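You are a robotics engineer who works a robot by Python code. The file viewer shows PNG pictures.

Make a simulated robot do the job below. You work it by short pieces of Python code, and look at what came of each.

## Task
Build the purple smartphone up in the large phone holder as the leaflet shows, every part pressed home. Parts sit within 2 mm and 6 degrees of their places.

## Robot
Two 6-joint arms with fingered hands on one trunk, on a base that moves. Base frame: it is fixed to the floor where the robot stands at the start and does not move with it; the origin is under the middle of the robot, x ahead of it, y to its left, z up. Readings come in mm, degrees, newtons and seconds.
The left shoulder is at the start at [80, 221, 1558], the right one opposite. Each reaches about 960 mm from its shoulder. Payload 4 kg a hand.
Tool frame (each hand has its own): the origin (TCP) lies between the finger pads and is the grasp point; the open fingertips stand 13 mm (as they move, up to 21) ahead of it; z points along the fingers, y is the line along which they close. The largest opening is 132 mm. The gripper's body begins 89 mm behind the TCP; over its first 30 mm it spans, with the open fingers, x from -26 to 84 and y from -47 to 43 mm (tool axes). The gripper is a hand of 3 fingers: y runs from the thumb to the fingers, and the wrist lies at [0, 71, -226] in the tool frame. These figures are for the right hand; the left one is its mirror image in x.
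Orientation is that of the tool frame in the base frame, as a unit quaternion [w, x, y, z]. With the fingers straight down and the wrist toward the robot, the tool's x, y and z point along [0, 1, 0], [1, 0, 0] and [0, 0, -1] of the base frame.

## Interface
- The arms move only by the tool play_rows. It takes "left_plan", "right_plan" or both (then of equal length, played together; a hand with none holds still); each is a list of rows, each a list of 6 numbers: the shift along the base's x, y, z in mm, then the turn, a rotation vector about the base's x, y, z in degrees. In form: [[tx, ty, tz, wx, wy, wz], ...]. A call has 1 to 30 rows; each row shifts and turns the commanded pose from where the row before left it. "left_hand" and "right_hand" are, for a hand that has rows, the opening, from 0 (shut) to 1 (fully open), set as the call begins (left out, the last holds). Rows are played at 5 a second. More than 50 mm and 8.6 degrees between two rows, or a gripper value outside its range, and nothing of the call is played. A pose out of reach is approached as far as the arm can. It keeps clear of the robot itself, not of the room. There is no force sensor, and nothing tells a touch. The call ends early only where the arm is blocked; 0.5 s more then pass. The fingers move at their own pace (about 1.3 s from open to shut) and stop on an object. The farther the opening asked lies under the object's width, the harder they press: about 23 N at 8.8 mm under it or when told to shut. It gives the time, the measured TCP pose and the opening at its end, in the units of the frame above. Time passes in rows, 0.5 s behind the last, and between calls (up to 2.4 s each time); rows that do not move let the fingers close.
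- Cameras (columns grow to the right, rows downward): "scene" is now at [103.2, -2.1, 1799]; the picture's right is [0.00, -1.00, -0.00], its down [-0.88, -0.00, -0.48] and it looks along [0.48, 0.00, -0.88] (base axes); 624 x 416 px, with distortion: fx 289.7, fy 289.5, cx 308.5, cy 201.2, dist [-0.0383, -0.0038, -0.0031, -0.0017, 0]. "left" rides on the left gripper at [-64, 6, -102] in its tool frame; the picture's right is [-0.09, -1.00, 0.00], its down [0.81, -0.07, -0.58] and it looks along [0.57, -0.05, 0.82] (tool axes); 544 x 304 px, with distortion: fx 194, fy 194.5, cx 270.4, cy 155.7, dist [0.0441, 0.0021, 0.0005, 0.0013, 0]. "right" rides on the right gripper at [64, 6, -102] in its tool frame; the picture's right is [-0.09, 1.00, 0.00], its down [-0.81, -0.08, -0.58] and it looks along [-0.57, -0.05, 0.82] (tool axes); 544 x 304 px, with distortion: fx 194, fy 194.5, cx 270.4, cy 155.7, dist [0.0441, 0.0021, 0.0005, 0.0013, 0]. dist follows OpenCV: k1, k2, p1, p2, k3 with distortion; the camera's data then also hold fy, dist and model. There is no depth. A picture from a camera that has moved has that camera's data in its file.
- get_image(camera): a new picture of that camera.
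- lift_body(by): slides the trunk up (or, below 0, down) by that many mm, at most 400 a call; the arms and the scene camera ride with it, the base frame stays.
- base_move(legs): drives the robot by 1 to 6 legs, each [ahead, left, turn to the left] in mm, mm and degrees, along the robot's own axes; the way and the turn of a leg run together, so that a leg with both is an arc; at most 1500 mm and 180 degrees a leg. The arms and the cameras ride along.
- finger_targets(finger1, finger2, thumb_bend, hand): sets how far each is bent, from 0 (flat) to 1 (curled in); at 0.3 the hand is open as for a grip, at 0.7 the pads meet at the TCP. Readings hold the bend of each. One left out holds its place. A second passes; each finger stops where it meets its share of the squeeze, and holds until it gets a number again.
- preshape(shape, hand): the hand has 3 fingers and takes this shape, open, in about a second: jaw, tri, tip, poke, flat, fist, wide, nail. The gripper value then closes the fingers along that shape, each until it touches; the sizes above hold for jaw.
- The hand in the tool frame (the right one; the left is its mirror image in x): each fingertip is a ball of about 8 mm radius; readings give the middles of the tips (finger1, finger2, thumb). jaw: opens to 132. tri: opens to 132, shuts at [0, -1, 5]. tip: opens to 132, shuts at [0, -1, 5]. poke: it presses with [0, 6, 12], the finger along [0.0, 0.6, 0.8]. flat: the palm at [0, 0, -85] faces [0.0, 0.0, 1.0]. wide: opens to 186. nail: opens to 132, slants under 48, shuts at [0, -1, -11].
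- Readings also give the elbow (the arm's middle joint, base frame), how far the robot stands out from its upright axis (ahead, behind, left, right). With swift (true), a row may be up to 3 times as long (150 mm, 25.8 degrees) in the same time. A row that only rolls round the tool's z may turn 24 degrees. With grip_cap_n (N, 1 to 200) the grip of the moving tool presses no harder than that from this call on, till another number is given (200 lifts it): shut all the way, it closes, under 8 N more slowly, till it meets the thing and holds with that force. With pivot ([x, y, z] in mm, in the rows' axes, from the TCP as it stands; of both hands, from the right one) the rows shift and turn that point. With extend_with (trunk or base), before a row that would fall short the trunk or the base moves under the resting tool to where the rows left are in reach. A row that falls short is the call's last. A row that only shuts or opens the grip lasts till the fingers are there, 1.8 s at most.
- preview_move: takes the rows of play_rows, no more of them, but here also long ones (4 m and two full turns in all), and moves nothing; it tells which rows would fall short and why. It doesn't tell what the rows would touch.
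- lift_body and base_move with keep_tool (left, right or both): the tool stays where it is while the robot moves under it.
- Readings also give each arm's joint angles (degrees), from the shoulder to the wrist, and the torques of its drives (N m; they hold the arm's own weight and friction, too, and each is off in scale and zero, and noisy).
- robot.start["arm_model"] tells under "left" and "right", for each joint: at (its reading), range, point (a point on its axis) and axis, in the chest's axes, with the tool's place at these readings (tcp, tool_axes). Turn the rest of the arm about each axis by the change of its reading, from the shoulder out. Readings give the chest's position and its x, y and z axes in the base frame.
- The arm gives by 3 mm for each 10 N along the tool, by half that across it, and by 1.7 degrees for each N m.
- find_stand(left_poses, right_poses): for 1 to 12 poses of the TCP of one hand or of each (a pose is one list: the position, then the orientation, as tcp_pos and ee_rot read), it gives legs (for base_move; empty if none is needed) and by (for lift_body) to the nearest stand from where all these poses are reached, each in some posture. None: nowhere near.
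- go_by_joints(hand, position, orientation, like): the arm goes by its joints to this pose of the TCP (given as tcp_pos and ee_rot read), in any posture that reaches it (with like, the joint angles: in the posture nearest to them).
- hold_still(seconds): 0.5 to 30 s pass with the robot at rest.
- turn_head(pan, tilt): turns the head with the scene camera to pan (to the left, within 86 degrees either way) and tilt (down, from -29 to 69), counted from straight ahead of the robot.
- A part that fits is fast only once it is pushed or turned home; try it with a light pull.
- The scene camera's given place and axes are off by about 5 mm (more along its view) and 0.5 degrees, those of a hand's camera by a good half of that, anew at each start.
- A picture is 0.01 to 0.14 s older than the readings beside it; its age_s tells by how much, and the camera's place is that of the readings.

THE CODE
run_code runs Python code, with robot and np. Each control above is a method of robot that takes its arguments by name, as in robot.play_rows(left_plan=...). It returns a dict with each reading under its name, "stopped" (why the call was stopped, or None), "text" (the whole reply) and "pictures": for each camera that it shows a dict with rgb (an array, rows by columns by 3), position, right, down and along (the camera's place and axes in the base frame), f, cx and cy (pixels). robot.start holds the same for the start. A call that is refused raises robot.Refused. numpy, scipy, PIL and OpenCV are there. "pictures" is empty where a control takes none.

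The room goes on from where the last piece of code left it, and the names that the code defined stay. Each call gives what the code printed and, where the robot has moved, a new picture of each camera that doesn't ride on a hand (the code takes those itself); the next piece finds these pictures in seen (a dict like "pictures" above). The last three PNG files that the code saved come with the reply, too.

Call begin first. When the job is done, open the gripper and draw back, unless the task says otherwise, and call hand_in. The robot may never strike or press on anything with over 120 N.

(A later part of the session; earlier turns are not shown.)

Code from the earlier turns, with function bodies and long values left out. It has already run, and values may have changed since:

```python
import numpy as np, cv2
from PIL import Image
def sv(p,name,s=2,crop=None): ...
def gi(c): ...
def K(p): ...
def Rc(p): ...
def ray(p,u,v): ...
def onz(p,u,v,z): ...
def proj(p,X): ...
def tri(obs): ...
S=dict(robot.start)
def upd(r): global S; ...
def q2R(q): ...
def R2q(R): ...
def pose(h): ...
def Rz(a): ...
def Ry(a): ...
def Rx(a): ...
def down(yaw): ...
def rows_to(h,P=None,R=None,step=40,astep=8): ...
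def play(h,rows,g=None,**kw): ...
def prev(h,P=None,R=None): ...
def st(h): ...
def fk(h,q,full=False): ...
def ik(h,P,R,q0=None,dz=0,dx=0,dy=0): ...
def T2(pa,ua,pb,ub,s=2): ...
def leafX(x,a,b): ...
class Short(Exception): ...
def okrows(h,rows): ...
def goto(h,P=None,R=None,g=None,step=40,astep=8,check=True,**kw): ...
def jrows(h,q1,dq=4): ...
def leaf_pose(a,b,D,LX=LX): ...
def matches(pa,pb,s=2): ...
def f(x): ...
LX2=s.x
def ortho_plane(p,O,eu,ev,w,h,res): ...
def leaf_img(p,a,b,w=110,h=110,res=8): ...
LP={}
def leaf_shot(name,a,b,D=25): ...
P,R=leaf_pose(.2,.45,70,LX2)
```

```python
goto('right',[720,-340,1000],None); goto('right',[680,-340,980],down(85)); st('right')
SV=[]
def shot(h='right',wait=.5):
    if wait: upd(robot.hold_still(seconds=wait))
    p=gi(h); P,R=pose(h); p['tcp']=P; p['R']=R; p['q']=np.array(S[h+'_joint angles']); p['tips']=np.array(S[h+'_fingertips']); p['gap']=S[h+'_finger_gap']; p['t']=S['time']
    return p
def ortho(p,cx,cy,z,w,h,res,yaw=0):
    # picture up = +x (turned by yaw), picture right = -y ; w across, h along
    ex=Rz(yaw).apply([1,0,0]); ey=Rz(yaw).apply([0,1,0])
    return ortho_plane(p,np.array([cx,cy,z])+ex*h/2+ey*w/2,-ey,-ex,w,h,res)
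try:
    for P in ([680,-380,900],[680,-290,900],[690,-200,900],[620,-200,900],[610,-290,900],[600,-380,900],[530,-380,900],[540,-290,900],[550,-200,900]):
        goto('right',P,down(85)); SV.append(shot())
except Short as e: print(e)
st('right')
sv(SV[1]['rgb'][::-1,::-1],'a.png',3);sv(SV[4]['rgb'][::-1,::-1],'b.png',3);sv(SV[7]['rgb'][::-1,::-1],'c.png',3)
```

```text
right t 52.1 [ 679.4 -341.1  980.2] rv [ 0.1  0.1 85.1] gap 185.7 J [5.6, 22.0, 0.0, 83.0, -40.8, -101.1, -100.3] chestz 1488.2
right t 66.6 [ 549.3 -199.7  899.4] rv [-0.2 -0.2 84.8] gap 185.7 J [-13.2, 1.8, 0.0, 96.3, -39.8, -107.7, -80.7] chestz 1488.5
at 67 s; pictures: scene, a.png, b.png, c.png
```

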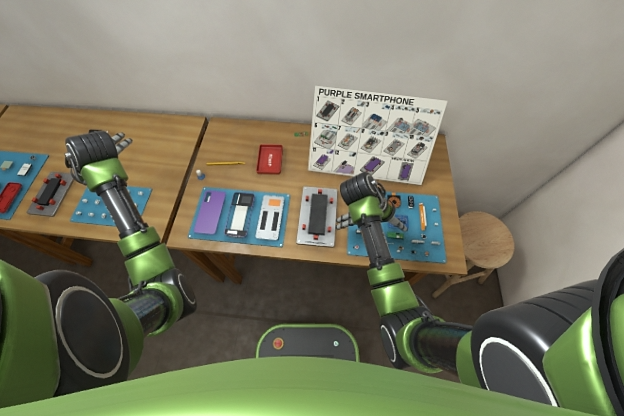

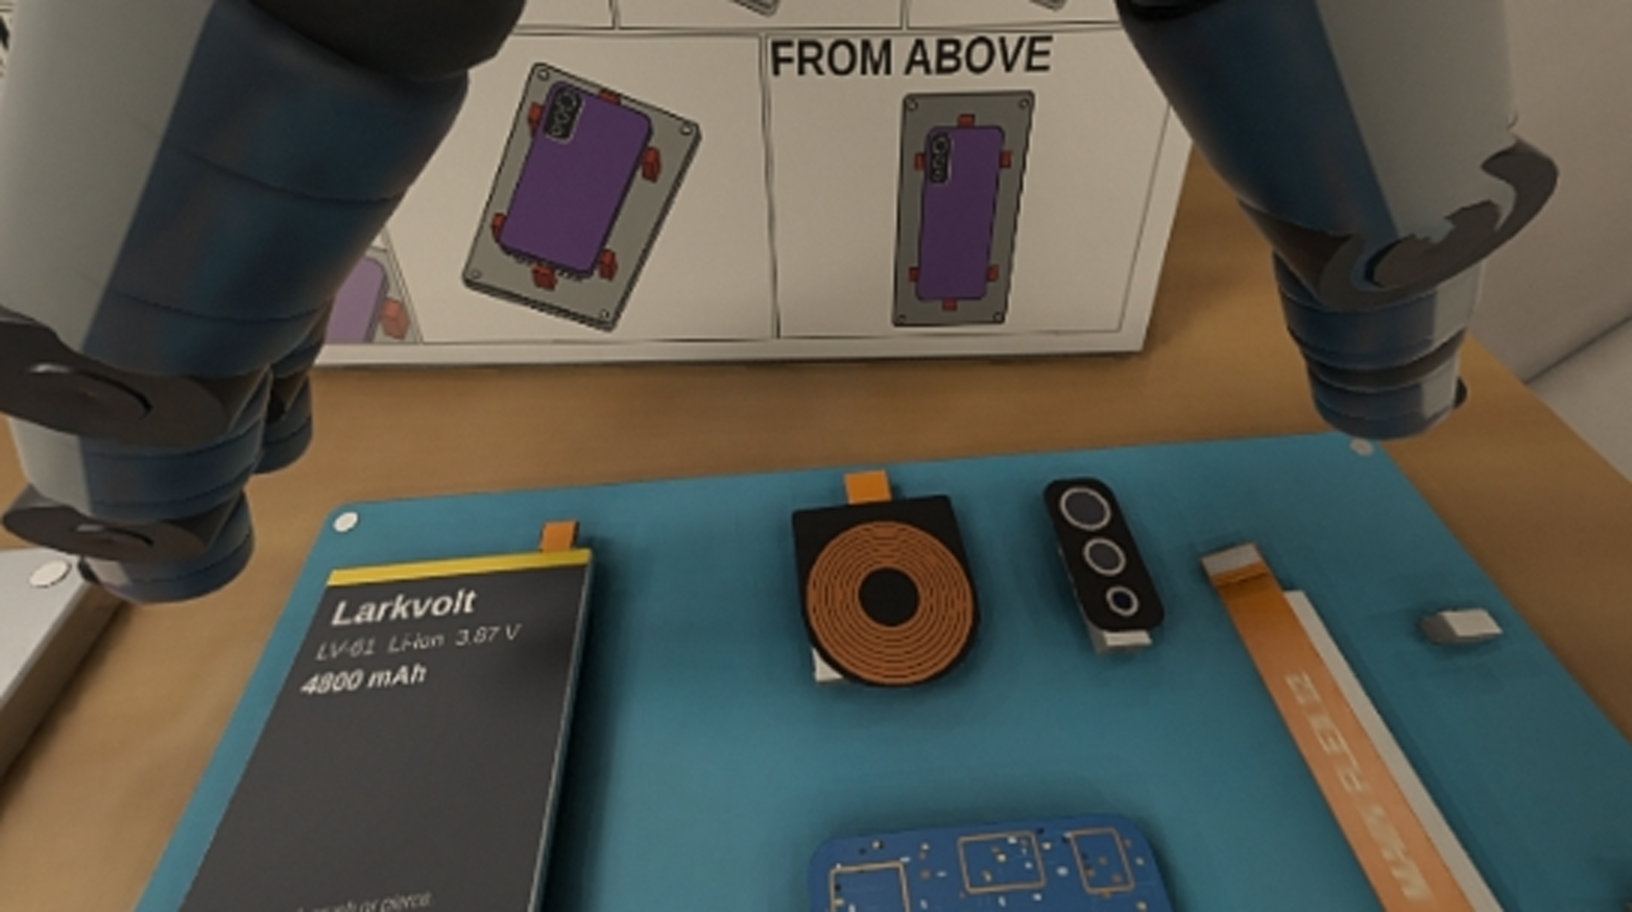

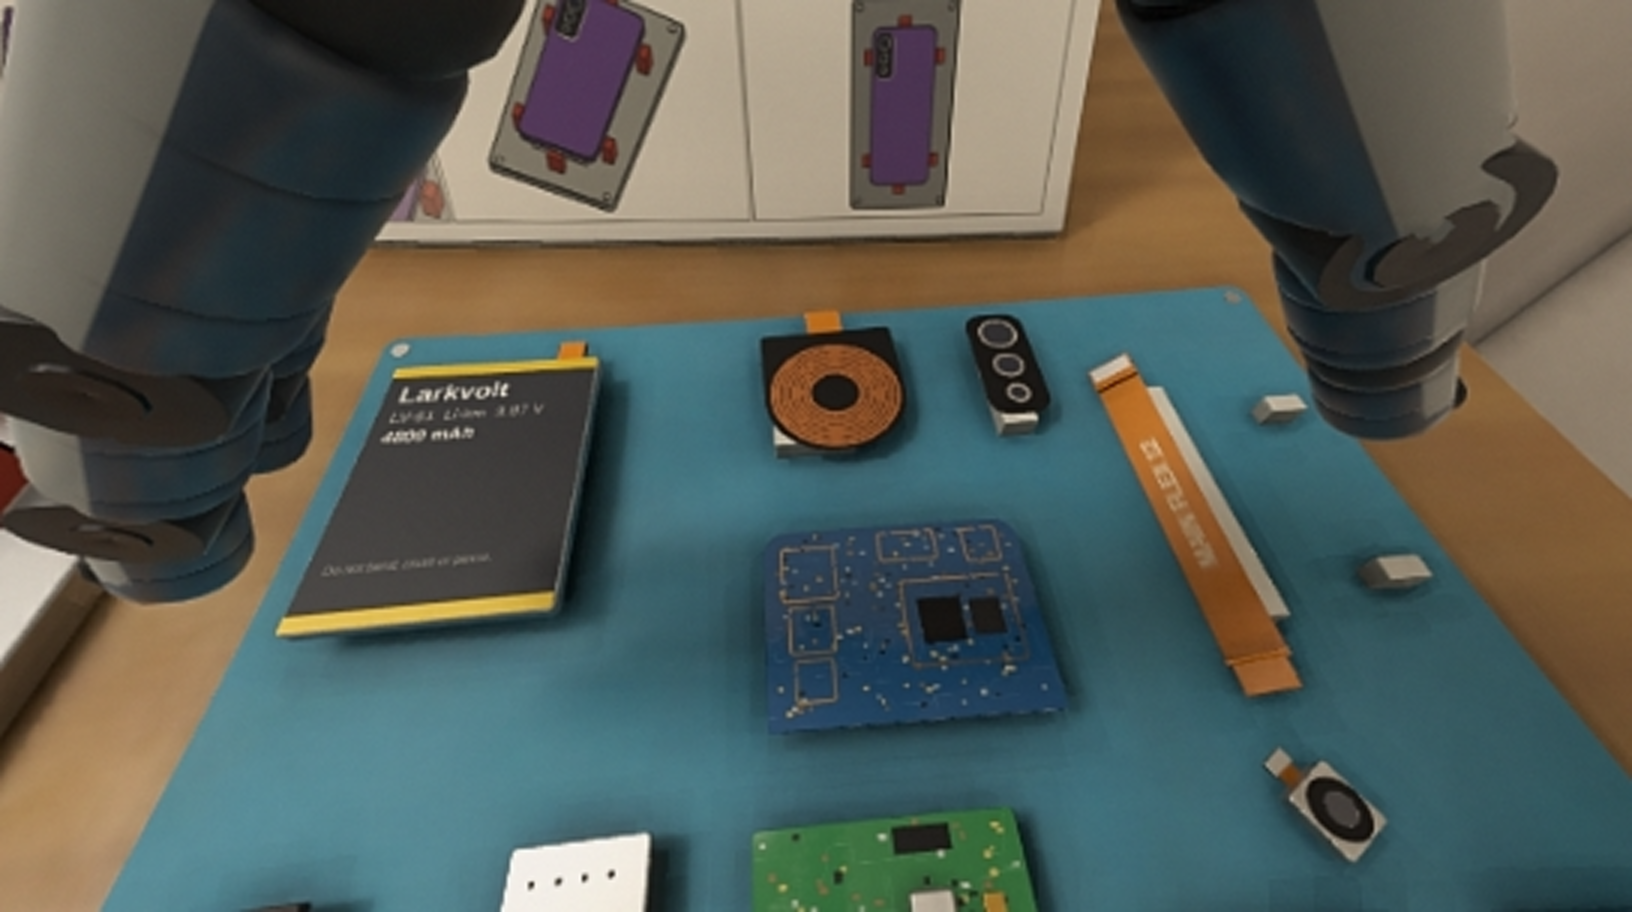

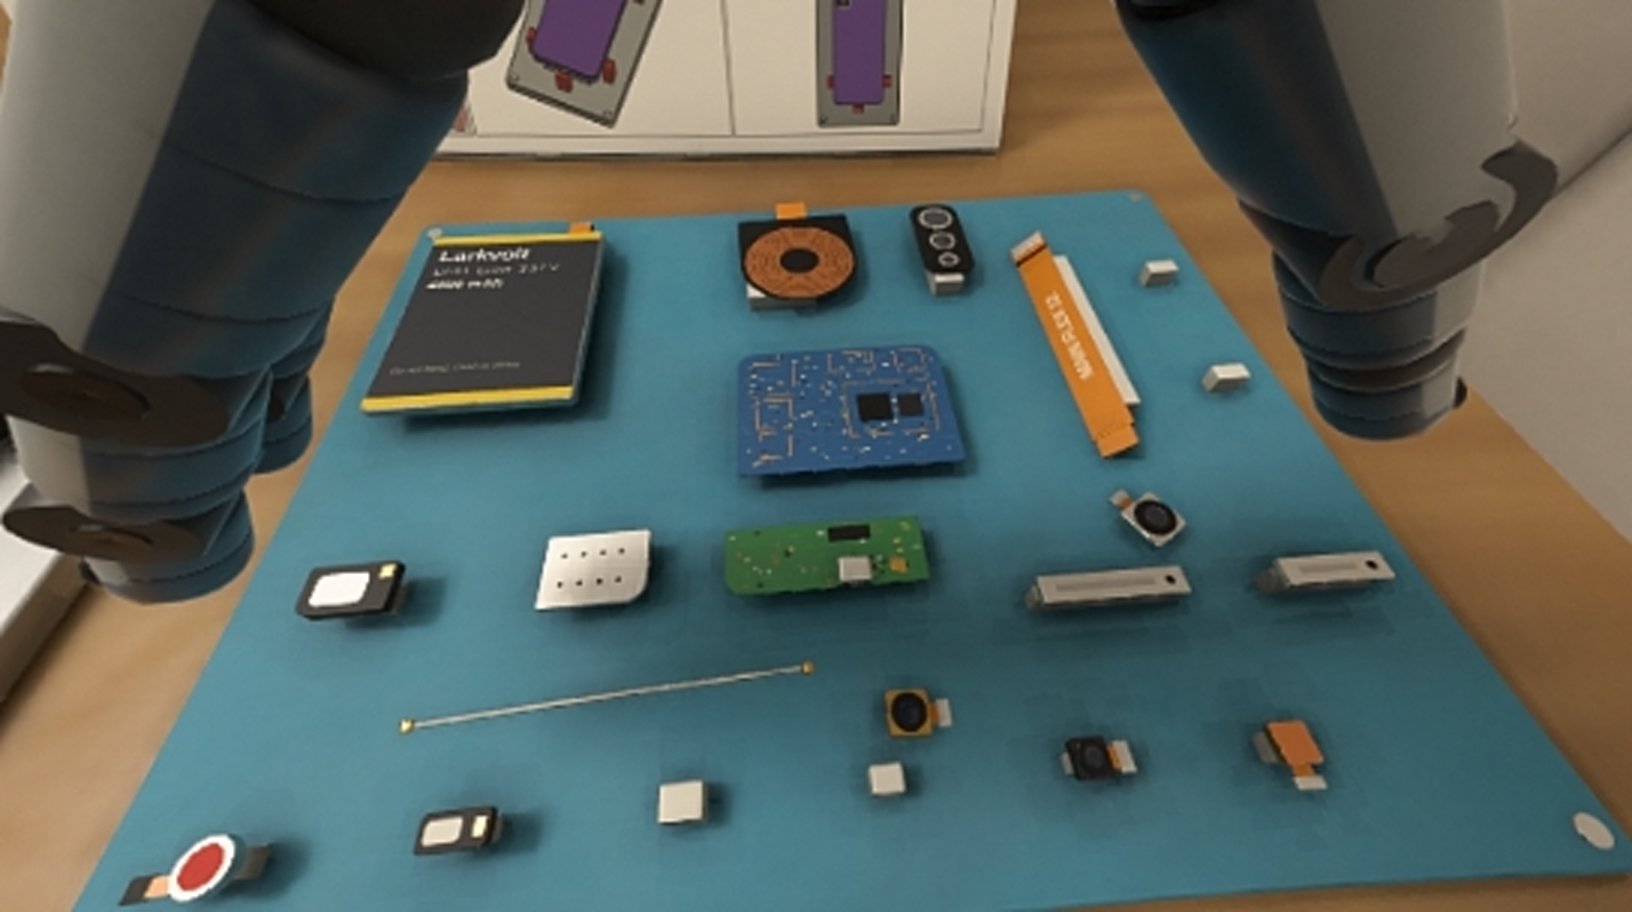

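```python
try:
    goto('right',[580,-150,930],down(85))
    for P in ([580,-30,920],[650,-30,920],[720,-30,920],[720,100,920],[650,100,920],[590,100,920],[600,220,920],[670,220,920]):
        goto('right',P,down(85)); SV.append(shot())
except Short as e: print(e)
st('right'); print(len(SV))
sv(SV[9]['rgb'][::-1,::-1],'a.png',3);sv(SV[10]['rgb'][::-1,::-1],'b.png',3);sv(SV[-1]['rgb'][::-1,::-1],'c.png',3)
```

```text
right hand would fall short: row 2, 3, 4 (row 2: joint 5 at its end (1 is at the shoulder); short by 31.0 mm and 0.0 degrees; the last pose is in reach with the trunk moved by 50.0 mm; with extend_with the robot looks for a place from which the rows are in reach)
right fingertips at the last pose, as now bent (base frame): [[577.0, 72.0, 932.0], [601.0, 70.0, 931.0], [572.0, -133.0, 935.0]]
right t 67.5 [ 580.3 -150.1  930.4] rv [-0.2 -0.2 84.8] gap 185.7 J [-18.7, 8.7, 0.0, 93.3, -40.3, -114.1, -79.0] chestz 1488.5
9
Traceback (most recent call last):
  File "code21", line 8, in <module>
    sv(SV[9]['rgb'][::-1,::-1],'a.png',3);sv(SV[10]['rgb'][::-1,::-1],'b.png',3);sv(SV[-1]['rgb'][::-1,::-1],'c.png',3)
       ~~^^^
IndexError: list index out of range
at 68 s; pictures: scene
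```

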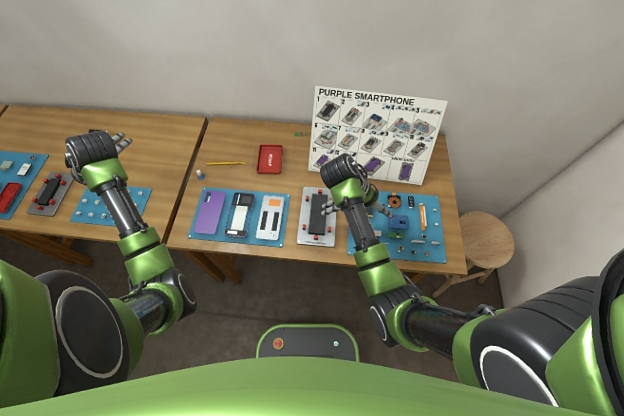

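```python
upd(robot.lift_body(by=70)); st('right')
def seedq(yaw):
    y=np.radians(yaw)
    return [0,20,0,70,-40*np.sin(y),-75-35*np.cos(y),-np.clip(yaw,-165,165)*.9]
def fmap(h,yaw,z,dz=0,dx=0,dy=0):
    print('yaw',yaw,'z',z,'dz',dz)
    for x in (720,660,600,540,480):
        s=''
        for y in (300,200,100,10,-30,-70,-200,-300,-420):
            q,e=ik(h,[x,y,z],down(yaw),seedq(yaw),dz,dx,dy)
            s+=(' %3d/%4d'%(q[3],q[5]) if e<1 else '    --   ')
        print(x,s)
for yaw in (85,-5,-95):
    for z in(860,920): fmap('right',yaw,z)
```

```text
right t 68.9 [ 579.9 -151.5 1001.2] rv [ 0.  -0.2 84.8] gap 185.7 J [-18.6, 8.7, 0.0, 93.1, -40.1, -114.0, -78.9] chestz 1557.9
yaw 85 z 860 dz 0
720     --       --       --       --       --       --       --       --       --   
660     --       --       --       --       --     17/ -81  44/ -84  47/ -78  40/ -67
600     --       --       --     32/ -92  43/ -95  50/ -95  63/ -89  65/ -82  60/ -71
540     --       --     20/ -92  53/-101  60/-101  65/-101  76/ -93  78/ -84  73/ -72
480     --       --     46/-104  65/-107  71/-106  76/-105  86/ -95  87/ -84  83/ -71
yaw 85 z 920 dz 0
720     --       --       --       --       --       --     40/ -87  43/ -81  35/ -71
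660     --       --       --     30/ -95  42/ -98  49/ -98  62/ -94  64/ -87  59/ -78
600     --       --     25/ -98  54/-106  61/-106  67/-105  77/ -98  79/ -90  74/ -80
540     --       --     50/-110  69/-112  74/-111  79/-110  88/-101  90/ -92  86/ -80
480     --     28/-105    --       --       --     89/-114  97/-103  99/ -92  95/ -79
yaw -5 z 860 dz 0
720     --       --       --       --       --       --       --       --       --   
660     --       --       --       --       --       --       --       --       --   
600     --       --       --       --     29/-100  37/-104  46/-110  42/-109  16/ -96
540     --       --     22/ -92  48/-106  54/-109  58/-112    --       --     51/-110
480     --       --     49/-101  64/-109  68/-112  72/-114    --       --     66/-113
yaw -5 z 920 dz 0
720     --       --       --       --       --       --       --       --       --   
660     --       --       --       --     16/-100  30/-108  41/-114  37/-113    --   
600     --       --     15/ -96  47/-113    --       --       --       --       --   
540     --       --     50/-109    --       --       --       --       --       --   
480     --     41/-100  66/-112    --       --       --       --       --       --   
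yaw -95 z 860 dz 0
720     --       --       --       --       --       --       --       --       --   
660     --       --     14/ -44  42/ -59  47/ -63  50/ -67  51/ -77  43/ -82    --   
600     --       --     49/ -54  61/ -63  64/ -66  66/ -70  67/ -81  61/ -88  44/ -91
540     --     45/ -44  64/ -55  74/ -63  76/ -67  78/ -71  79/ -84  74/ -92  60/ -98
480   20/ -29  59/ -45  75/ -54  83/ -61  86/ -65  88/ -70  88/ -85  84/ -95  71/-103
yaw -95 z 920 dz 0
720     --       --       --     38/ -64  43/ -68  46/ -72  47/ -81  39/ -84    --   
660     --       --     49/ -60  61/ -69  64/ -73  66/ -76  67/ -86  61/ -92  44/ -94
600     --     47/ -53  66/ -63  75/ -71  78/ -75  80/ -78  80/ -90  75/ -97  62/-102
540   32/ -41  62/ -55  78/ -64  86/ -71  89/ -75  91/ -79  91/ -92  87/-100  75/-107
480   50/ -45  73/ -55  87/ -63  95/ -70  98/ -73 100/ -77 100/ -93  96/-103  84/-112
at 69 s; pictures: scene
```

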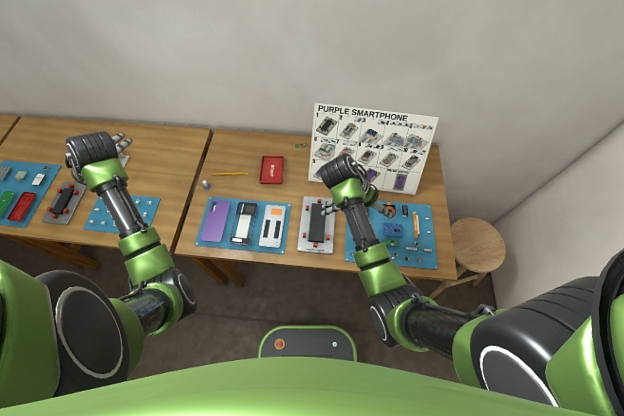

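```python
try:
    goto('right',[590,-150,925],down(85))
    for P in ([590,-80,920],[560,-20,920],[620,-20,920],[675,-40,920],[600,80,920]):
        goto('right',P,down(85)); SV.append(shot())
except Short as e: print(e)
st('right'); print(len(SV))
sv(SV[10]['rgb'][::-1,::-1],'a.png',3);sv(SV[12]['rgb'][::-1,::-1],'b.png',3);sv(SV[-1]['rgb'][::-1,::-1],'c.png',3)
```

```text
right t 78.4 [600.1  79.1 921.3] rv [ 0.1  0.1 85.1] gap 185.7 J [-40.2, 35.7, 0.0, 38.9, -27.7, -103.5, -44.5] chestz 1558.5
14
at 78 s; pictures: scene, a.png, b.png, c.png
```

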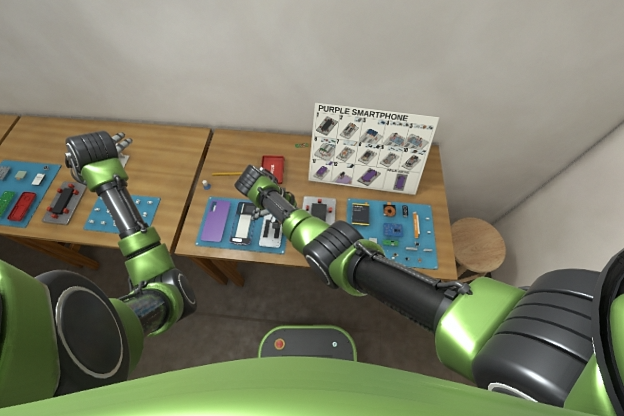

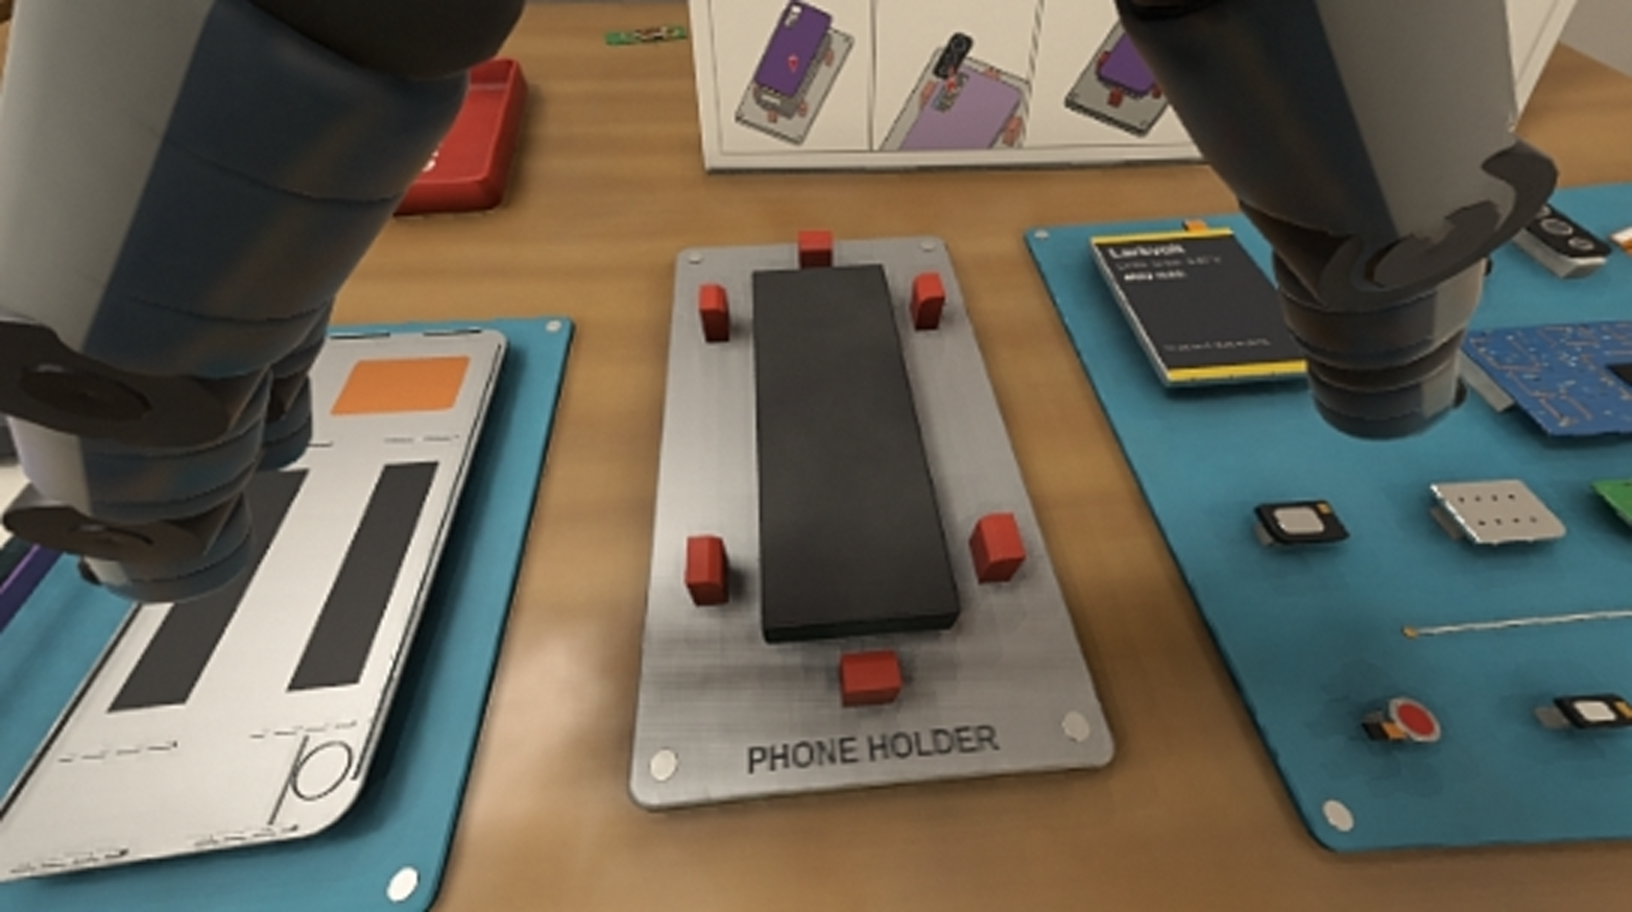

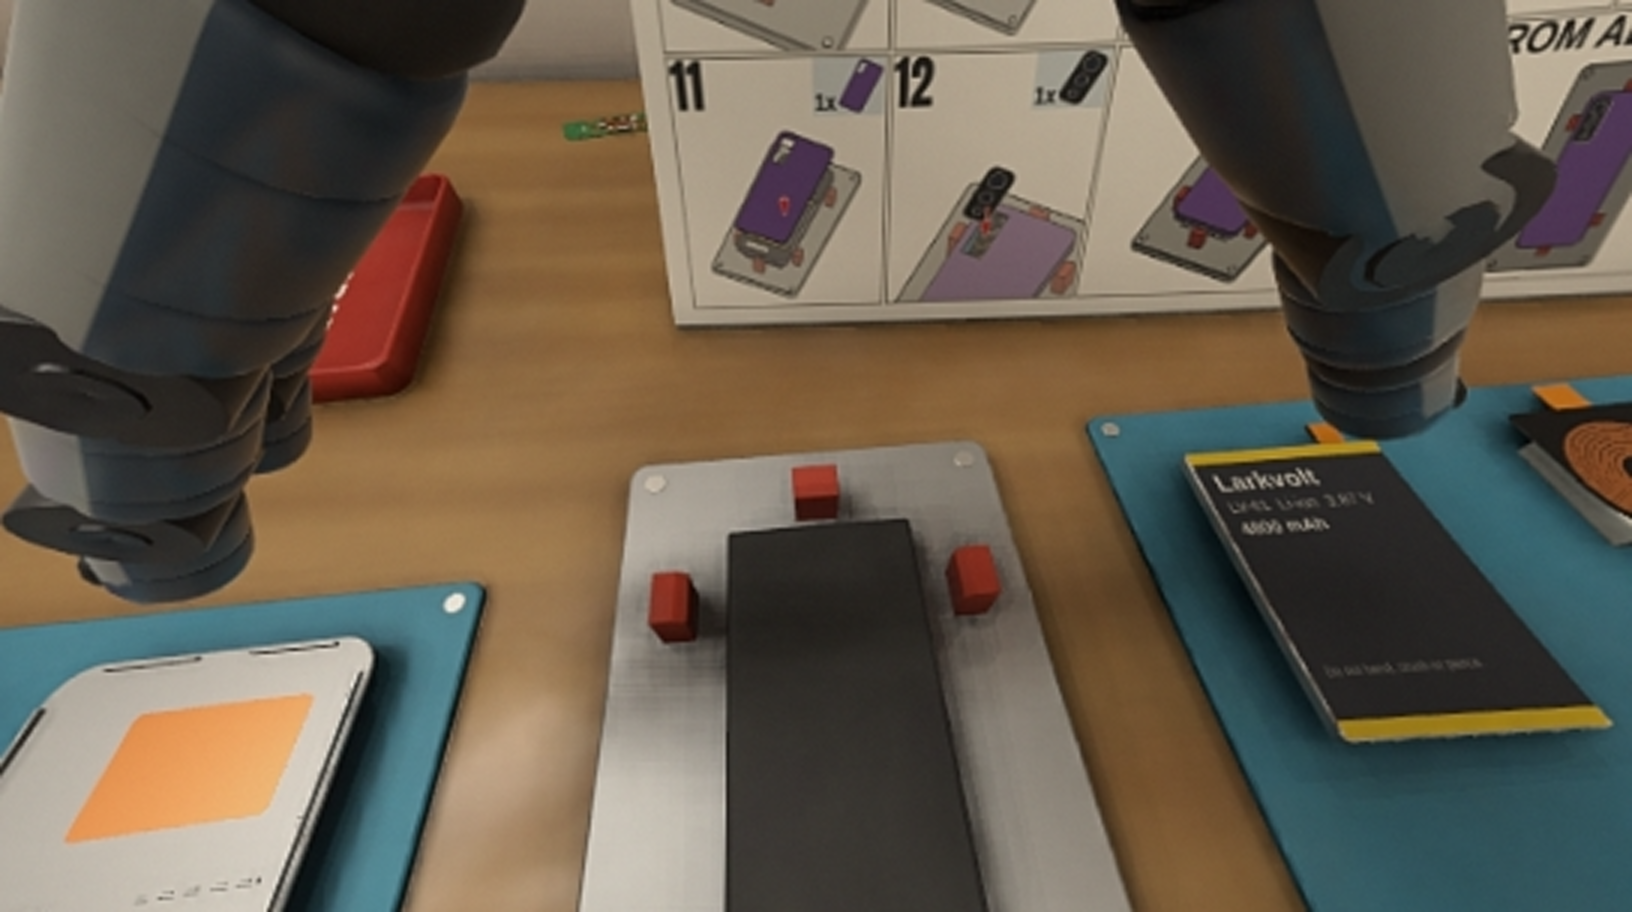

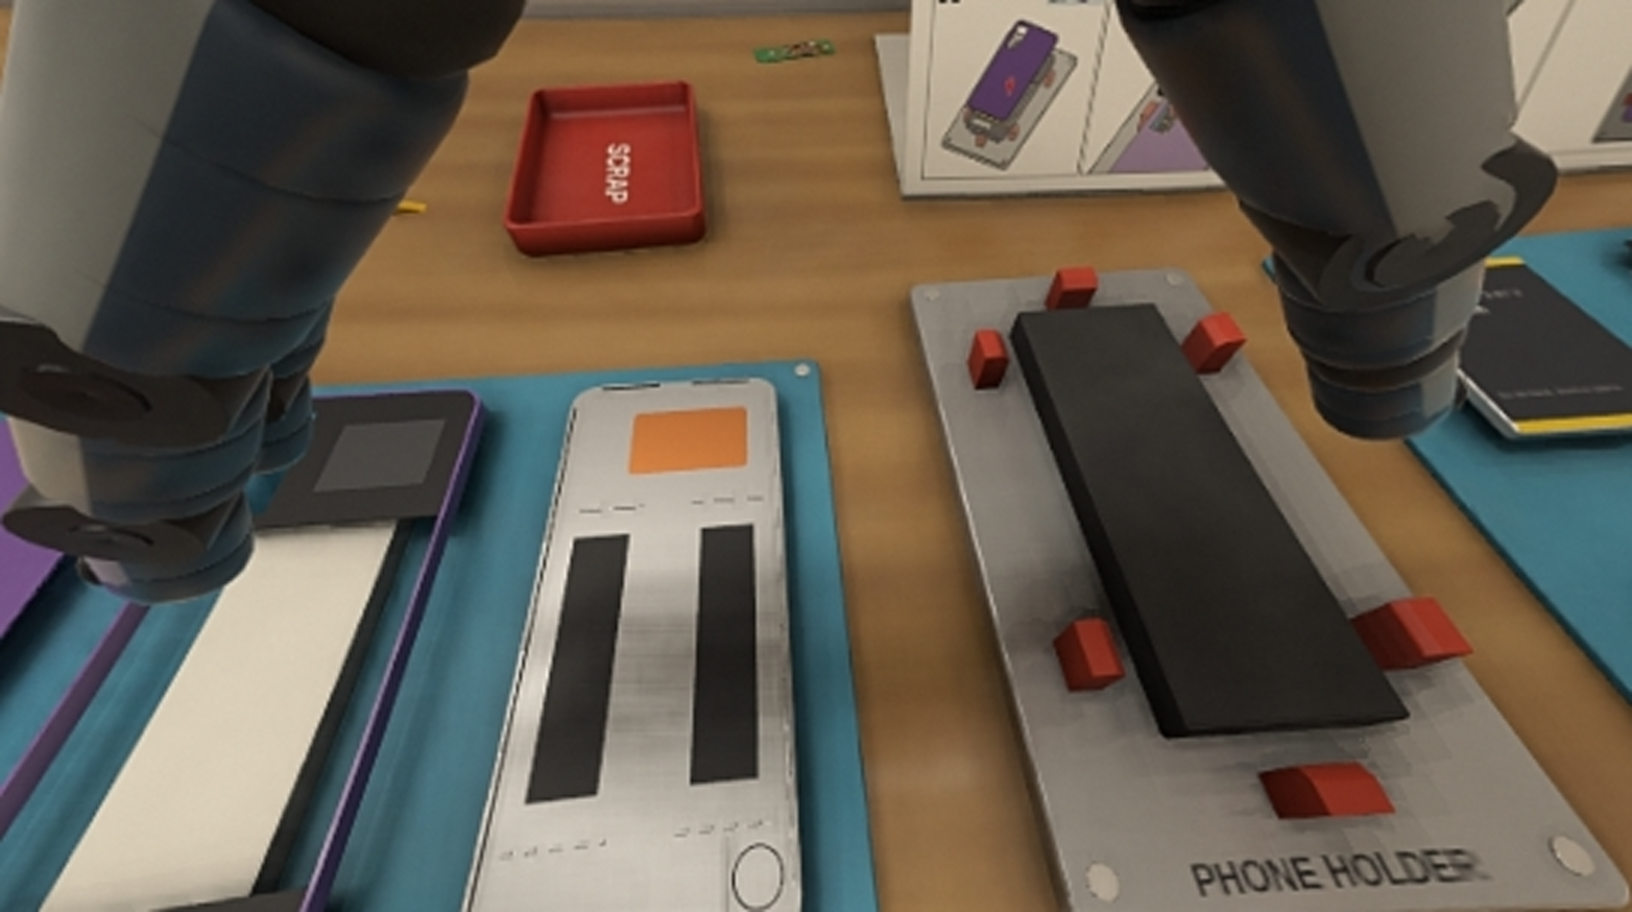

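```python
try:
    goto('right',[625,10,920],down(85))
    for P,y in (([625,10,920],45),([625,10,920],-5),([625,-10,920],-50),([620,-30,920],-95),([560,-30,920],-95),([520,-30,920],-95),([560,-30,920],-130),([560,100,920],-95),([630,110,920],-95),([620,200,920],-95),([550,200,920],-95),([560,270,920],-90)):
        goto('right',P,down(y)); SV.append(shot())
except Short as e: print(e)
st('right'); print(len(SV))
sv(SV[15]['rgb'],'a.png',3);sv(SV[18]['rgb'],'b.png',3);sv(SV[-1]['rgb'],'c.png',3)
```

```text
right t 101.8 [563.2 270.2 918.4] rv [  0.2   0.2 -90.2] gap 185.7 J [-47.0, 36.8, 0.0, 36.2, 36.5, -47.3, 118.1] chestz 1558.5
26
at 102 s; pictures: scene, a.png, b.png, c.png
```

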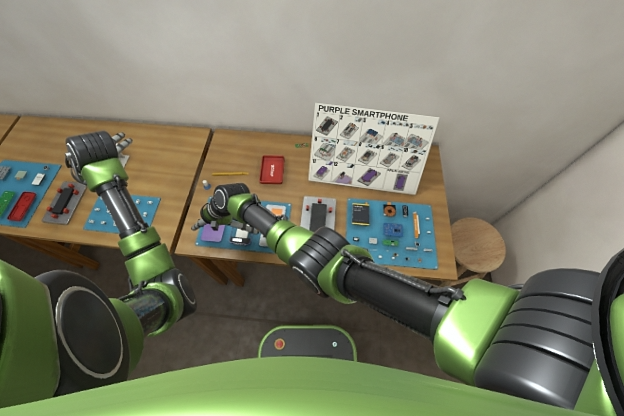

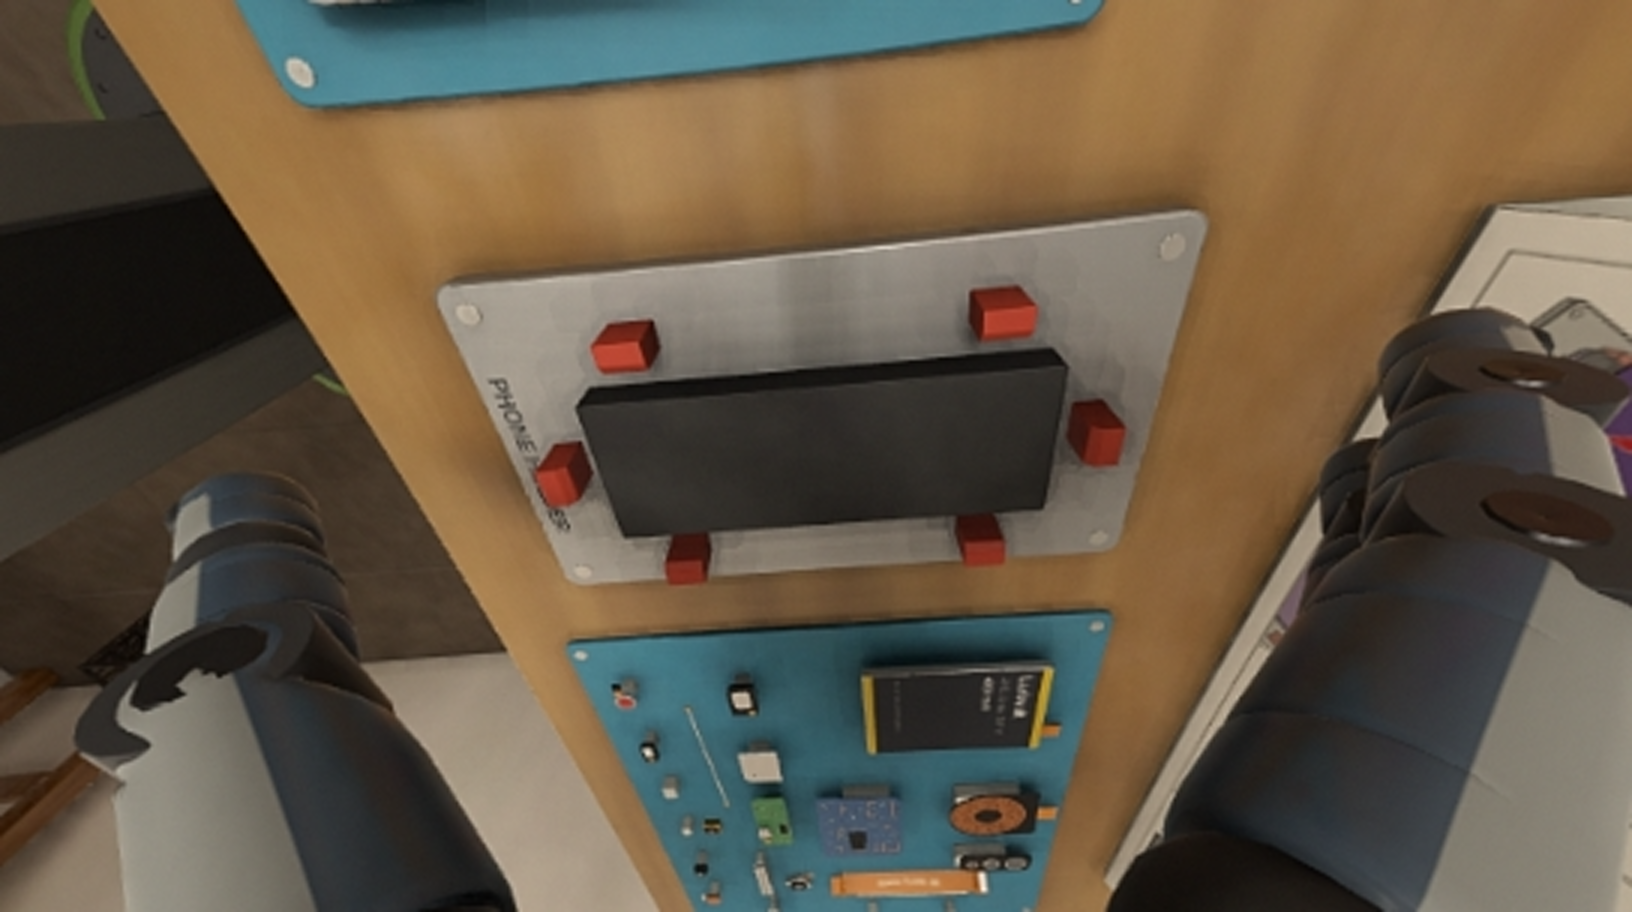

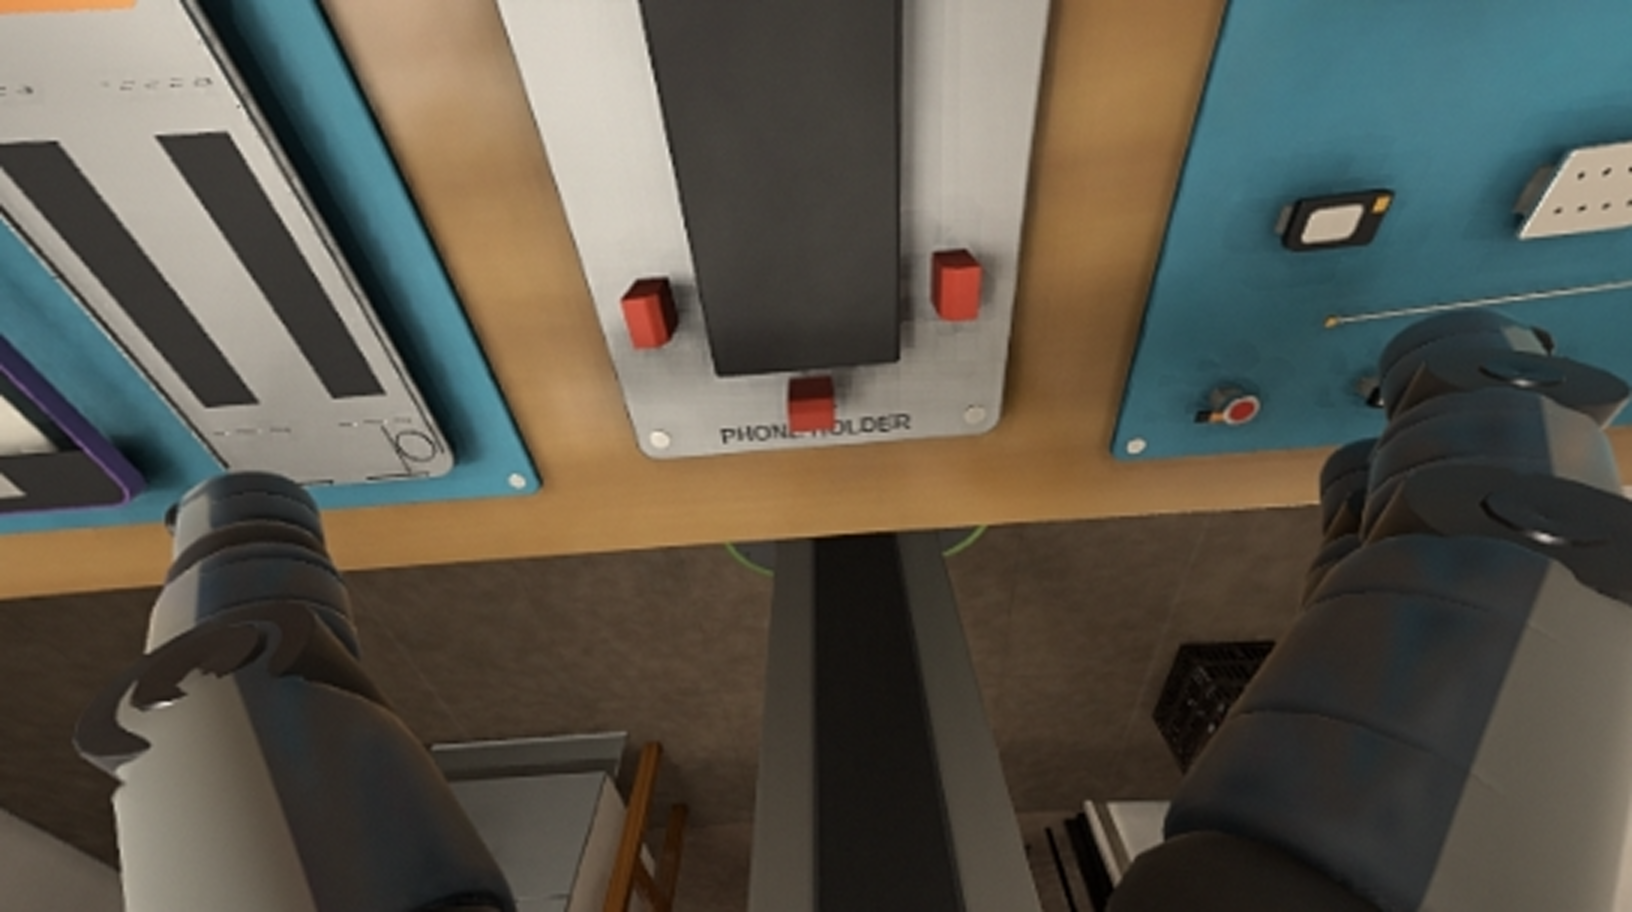

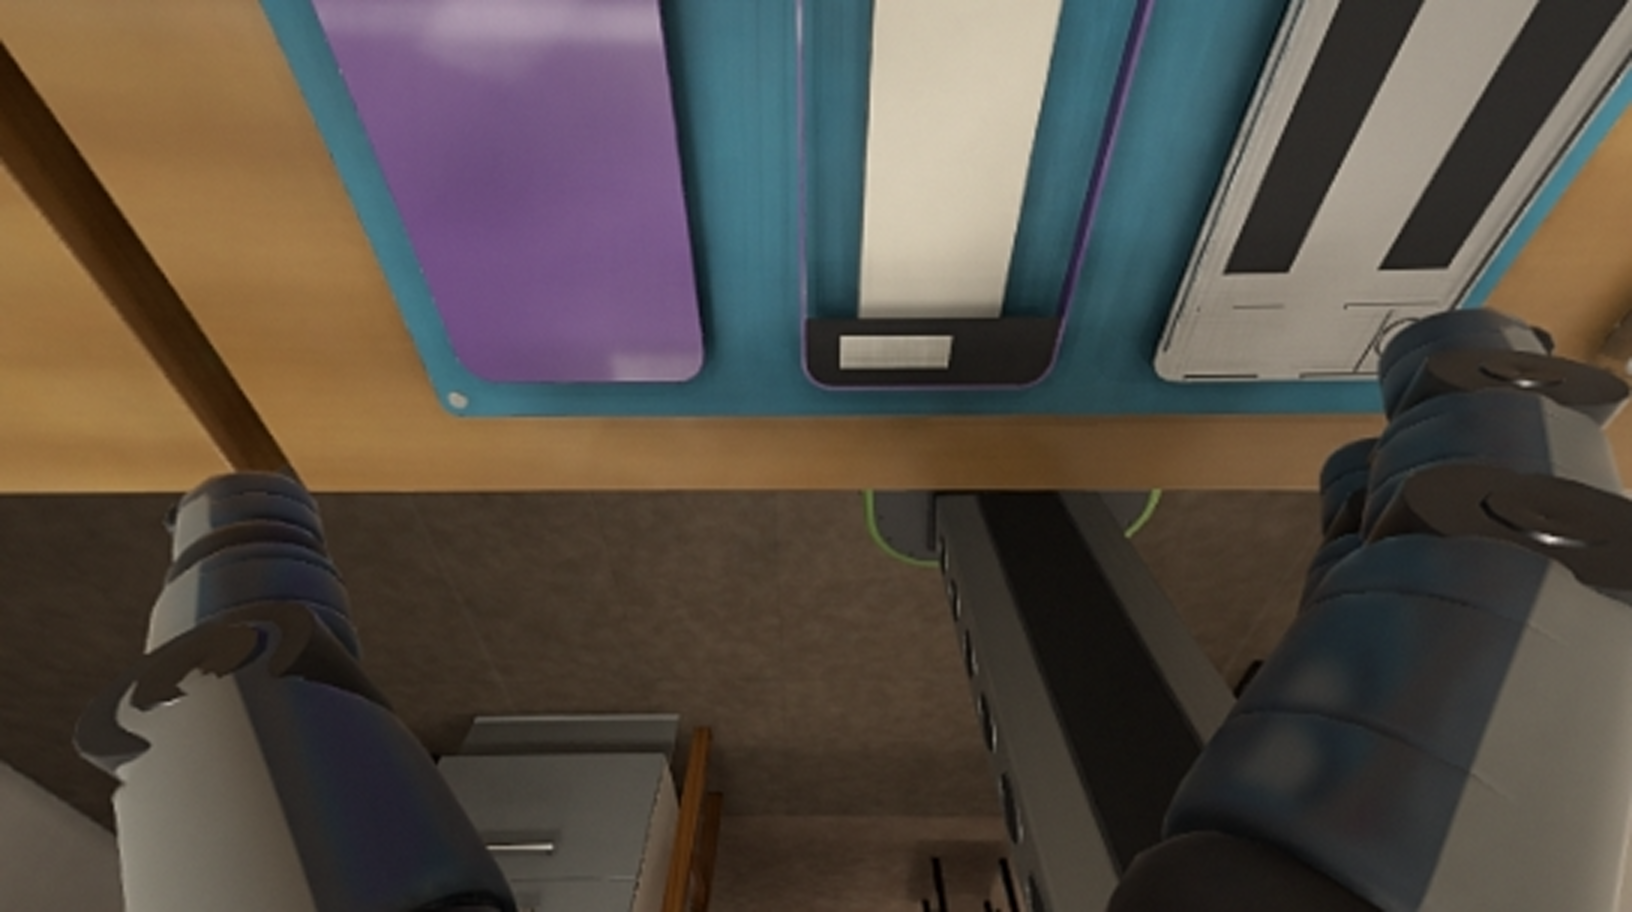

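```python
def U3(u,v,flip=False,s=3):
    a,b=(u+.5)/s-.5,(v+.5)/s-.5
    return (543-a,303-b) if flip else (a,b)
FID={}
FID['hBL']=tri([(SV[10],*U3(663,765,1)),(SV[15],*U3(468,314)),(SV[18],*U3(659,439))])
FID['hBR']=tri([(SV[10],*U3(1075,725,1)),(SV[15],*U3(583,571)),(SV[18],*U3(974,414))])
FID['hTL']=tri([(SV[12],*U3(655,484,1)),(SV[15],*U3(1172,246))])
FID['hTR']=tri([(SV[12],*U3(962,458,1)),(SV[15],*U3(1098,538))])
FID['rBL']=tri([(SV[10],*U3(1337,815,1)),(SV[15],*U3(581,655)),(SV[18],*U3(1135,445))])
FID['rTL']=tri([(SV[12],*U3(1110,429,1)),(SV[15],*U3(1097,626)),(SV[1],*U3(345,521,1))])
FID['lBR']=tri([(SV[10],*U3(402,884,1)),(SV[15],*U3(299,72)),(SV[18],*U3(516,481))])
FID['lTR']=tri([(SV[12],*U3(454,603,1)),(SV[13],*U3(802,370,1))])
for k,v in FID.items(): print(k,v)
FID={k:v[0] for k,v in FID.items()}
zm=FID['rBL'][2]
FID['rTR']=onz(SV[1],*U3(1361,447,1),zm); FID['rBR']=onz(SV[7],*U3(1593,831,1),zm); FID['lBL']=onz(SV[25],*U3(457,400),zm)
print(FID)
def find_disc(p,X,r=3.0,win=9,dbg=None):
    uv=proj(p,X)[0]
    if not(6<uv[0]<537 and 6<uv[1]<297): return None
    res=5; im=ortho(p,X[0],X[1],X[2],2*win,2*win,res).astype(np.float32)
    g=im.mean(2) if X[2]>850.5 else im[...,0]
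    yy,xx=np.mgrid[-25:26,-25:26]; rr=np.hypot(xx,yy)/res
    t=np.clip((r-rr)/1.0+.5,0,1).astype(np.float32)
    m=cv2.matchTemplate(g,t,cv2.TM_CCOEFF_NORMED); _,mx,_,(i,j)=cv2.minMaxLoc(m)
    if mx<.72 or i in(0,m.shape[1]-1) or j in (0,m.shape[0]-1): return None
    di=(m[j,i-1]-m[j,i+1])/(2*(m[j,i-1]-2*mx+m[j,i+1])); dj=(m[j-1,i]-m[j+1,i])/(2*(m[j-1,i]-2*mx+m[j+1,i]))
    ci=(i+di+25.5)/res-win; cj=(j+dj+25.5)/res-win
    Y=np.array([X[0]-cj,X[1]-ci,X[2]])
    return proj(p,Y)[0],mx,Y
OBS=[]
for i,p_ in enumerate(SV):
    l=[]
    for k,X in FID.items():
        d=find_disc(p_,X,r=3.4 if k[0]=='h' else 3.0,win=11)
        if d: OBS.append((i,k,d[0])); l.append((k,round(d[1],2),(d[2]-X)[:2].round(1).tolist()))
    print(i,l)
```

```text
hBL (array([522.99533345,  27.14180747, 849.4364683 ]), [1.15, 1.42, 2.33])
hBR (array([513.12769218, -80.16767113, 849.65765799]), [0.63, 1.46, 1.98])
hTL (array([725.22120501,   7.86975575, 848.73074105]), [1.26, 1.26])
hTR (array([714.55533698, -99.01759618, 850.82413143]), [1.11, 1.11])
rBL (array([ 485.41226417, -137.52121716,  843.06969687]), [0.52, 1.54, 1.85])
rTL (array([ 720.15766806, -158.63009357,  844.93340246]), [0.86, 1.92, 1.11])
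lBR (array([511.53275973,  87.98317303, 843.38596238]), [1.18, 1.44, 2.4])
lTR (array([693.75516861,  68.15780268, 847.77221215]), [0.49, 0.49])
{'hBL': array([522.99533345,  27.14180747, 849.4364683 ]), 'hBR': array([513.12769218, -80.16767113, 849.65765799]), 'hTL': array([725.22120501,   7.86975575, 848.73074105]), 'hTR': array([714.55533698, -99.01759618, 850.82413143]), 'rBL': array([ 485.41226417, -137.52121716,  843.06969687]), 'rTL': array([ 720.15766806, -158.63009357,  844.93340246]), 'lBR': array([511.53275973,  87.98317303, 843.38596238]), 'lTR': array([693.75516861,  68.15780268, 847.77221215]), 'rTR': array([ 690.97134992, -467.02953903,  843.06969687]), 'rBR': array([ 455.30329495, -444.2335666 ,  843.06969687]), 'lBL': array([541.65112633, 393.74546569, 843.06969687])}
0 [('rTR', 0.97, [0.9, 2.0])]
1 [('rTL', 0.98, [-1.4, -0.3]), ('rTR', 0.93, [0.2, -0.2])]
2 [('hTR', 0.83, [-0.3, 0.2]), ('rTL', 0.98, [0.2, -0.8])]
3 [('hTR', 0.78, [-0.2, -0.1]), ('rTL', 0.95, [-0.7, -0.8])]
4 [('rTL', 0.93, [1.1, 1.5]), ('rTR', 0.81, [3.3, -0.2])]
5 [('rTR', 0.89, [3.2, 1.0])]
6 [('rBR', 0.99, [1.8, 1.3])]
7 [('rBR', 0.98, [0.2, -0.1])]
8 [('rTL', 0.86, [3.1, -0.1])]
9 [('hTR', 0.72, [1.4, 0.1]), ('rTL', 0.89, [2.2, -1.2]), ('lTR', 0.96, [1.8, 0.2])]
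10 [('hBL', 0.85, [-0.8, -0.5]), ('hBR', 0.95, [-0.7, -0.4]), ('hTR', 0.78, [1.4, -0.3]), ('rBL', 0.99, [-0.5, -0.1]), ('rTL', 0.86, [0.5, -0.0]), ('lBR', 0.97, [-0.9, -0.9]), ('lTR', 0.94, [-0.8, -0.0])]
11 [('hTL', 0.84, [2.3, -0.6]), ('hTR', 0.75, [1.5, -0.5]), ('rTL', 0.9, [0.8, -0.3]), ('lTR', 0.98, [1.5, -0.8])]
12 [('hTL', 0.93, [-1.0, 0.4]), ('hTR', 0.78, [-1.4, 0.3]), ('rTL', 0.96, [-0.9, -0.1]), ('lTR', 0.99, [-0.3, -0.4])]
13 [('hBL', 0.87, [0.3, -2.5]), ('hBR', 0.89, [-0.4, -2.4]), ('hTL', 0.8, [2.7, -3.0]), ('hTR', 0.87, [0.1, -1.4]), ('lTR', 0.95, [0.8, 0.2])]
14 [('hBR', 0.91, [-3.7, -2.0]), ('hTL', 0.86, [0.7, -1.2]), ('hTR', 0.86, [-0.7, -1.8]), ('rBL', 0.98, [-3.8, -2.1]), ('rTL', 0.91, [-0.5, -1.3]), ('lTR', 0.98, [0.1, 1.4])]
15 [('hBL', 0.86, [-1.9, -0.7]), ('hBR', 0.92, [-2.1, -1.8]), ('hTL', 0.93, [1.6, -0.7]), ('hTR', 0.93, [1.4, -1.0]), ('rBL', 0.94, [-2.3, -1.9]), ('rTL', 0.95, [1.9, -1.0]), ('lBR', 0.99, [-1.5, -0.7])]
16 [('hBL', 0.9, [-1.8, 0.8]), ('hBR', 0.85, [-1.9, -0.0]), ('hTR', 0.86, [0.6, 1.3]), ('rBL', 0.92, [-2.0, 0.4]), ('rTL', 0.98, [1.6, 1.2]), ('lBR', 0.96, [-1.2, 0.5])]
17 [('hBL', 0.89, [0.3, 0.3]), ('hBR', 0.92, [-0.1, -0.5]), ('rBL', 0.94, [-0.6, -1.1]), ('lBR', 0.92, [0.4, 0.0]), ('lTR', 0.99, [5.8, -0.5])]
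18 [('hBL', 0.94, [2.0, 1.2]), ('hBR', 0.84, [1.6, 0.9]), ('rBL', 0.98, [1.8, 0.8]), ('lBR', 0.97, [2.3, 0.7])]
19 [('hBL', 0.85, [2.9, -0.5]), ('hBR', 0.89, [2.9, -0.6]), ('rBL', 0.99, [2.7, -0.9]), ('lBR', 0.98, [2.8, -1.1])]
20 [('hBL', 0.93, [1.4, 0.2]), ('hBR', 0.76, [1.4, -0.8]), ('rBL', 0.99, [1.0, -1.2]), ('lBR', 0.93, [1.8, -0.1]), ('lTR', 0.98, [5.2, -1.6])]
21 [('hBL', 0.82, [1.1, -2.0]), ('lBR', 0.98, [1.5, -1.5])]
22 [('hBL', 0.91, [0.4, -3.6]), ('lBR', 0.95, [1.0, -3.0])]
23 [('lBR', 0.95, [-0.7, -3.4]), ('lBL', 0.8, [-1.1, -0.3])]
24 [('hBL', 0.9, [1.4, -4.1]), ('lBR', 0.98, [1.4, -3.2]), ('lBL', 0.86, [0.3, 0.6])]
25 [('lBL', 0.96, [0.1, -0.1])]
at 102 s; pictures: none, as the robot has not moved
```

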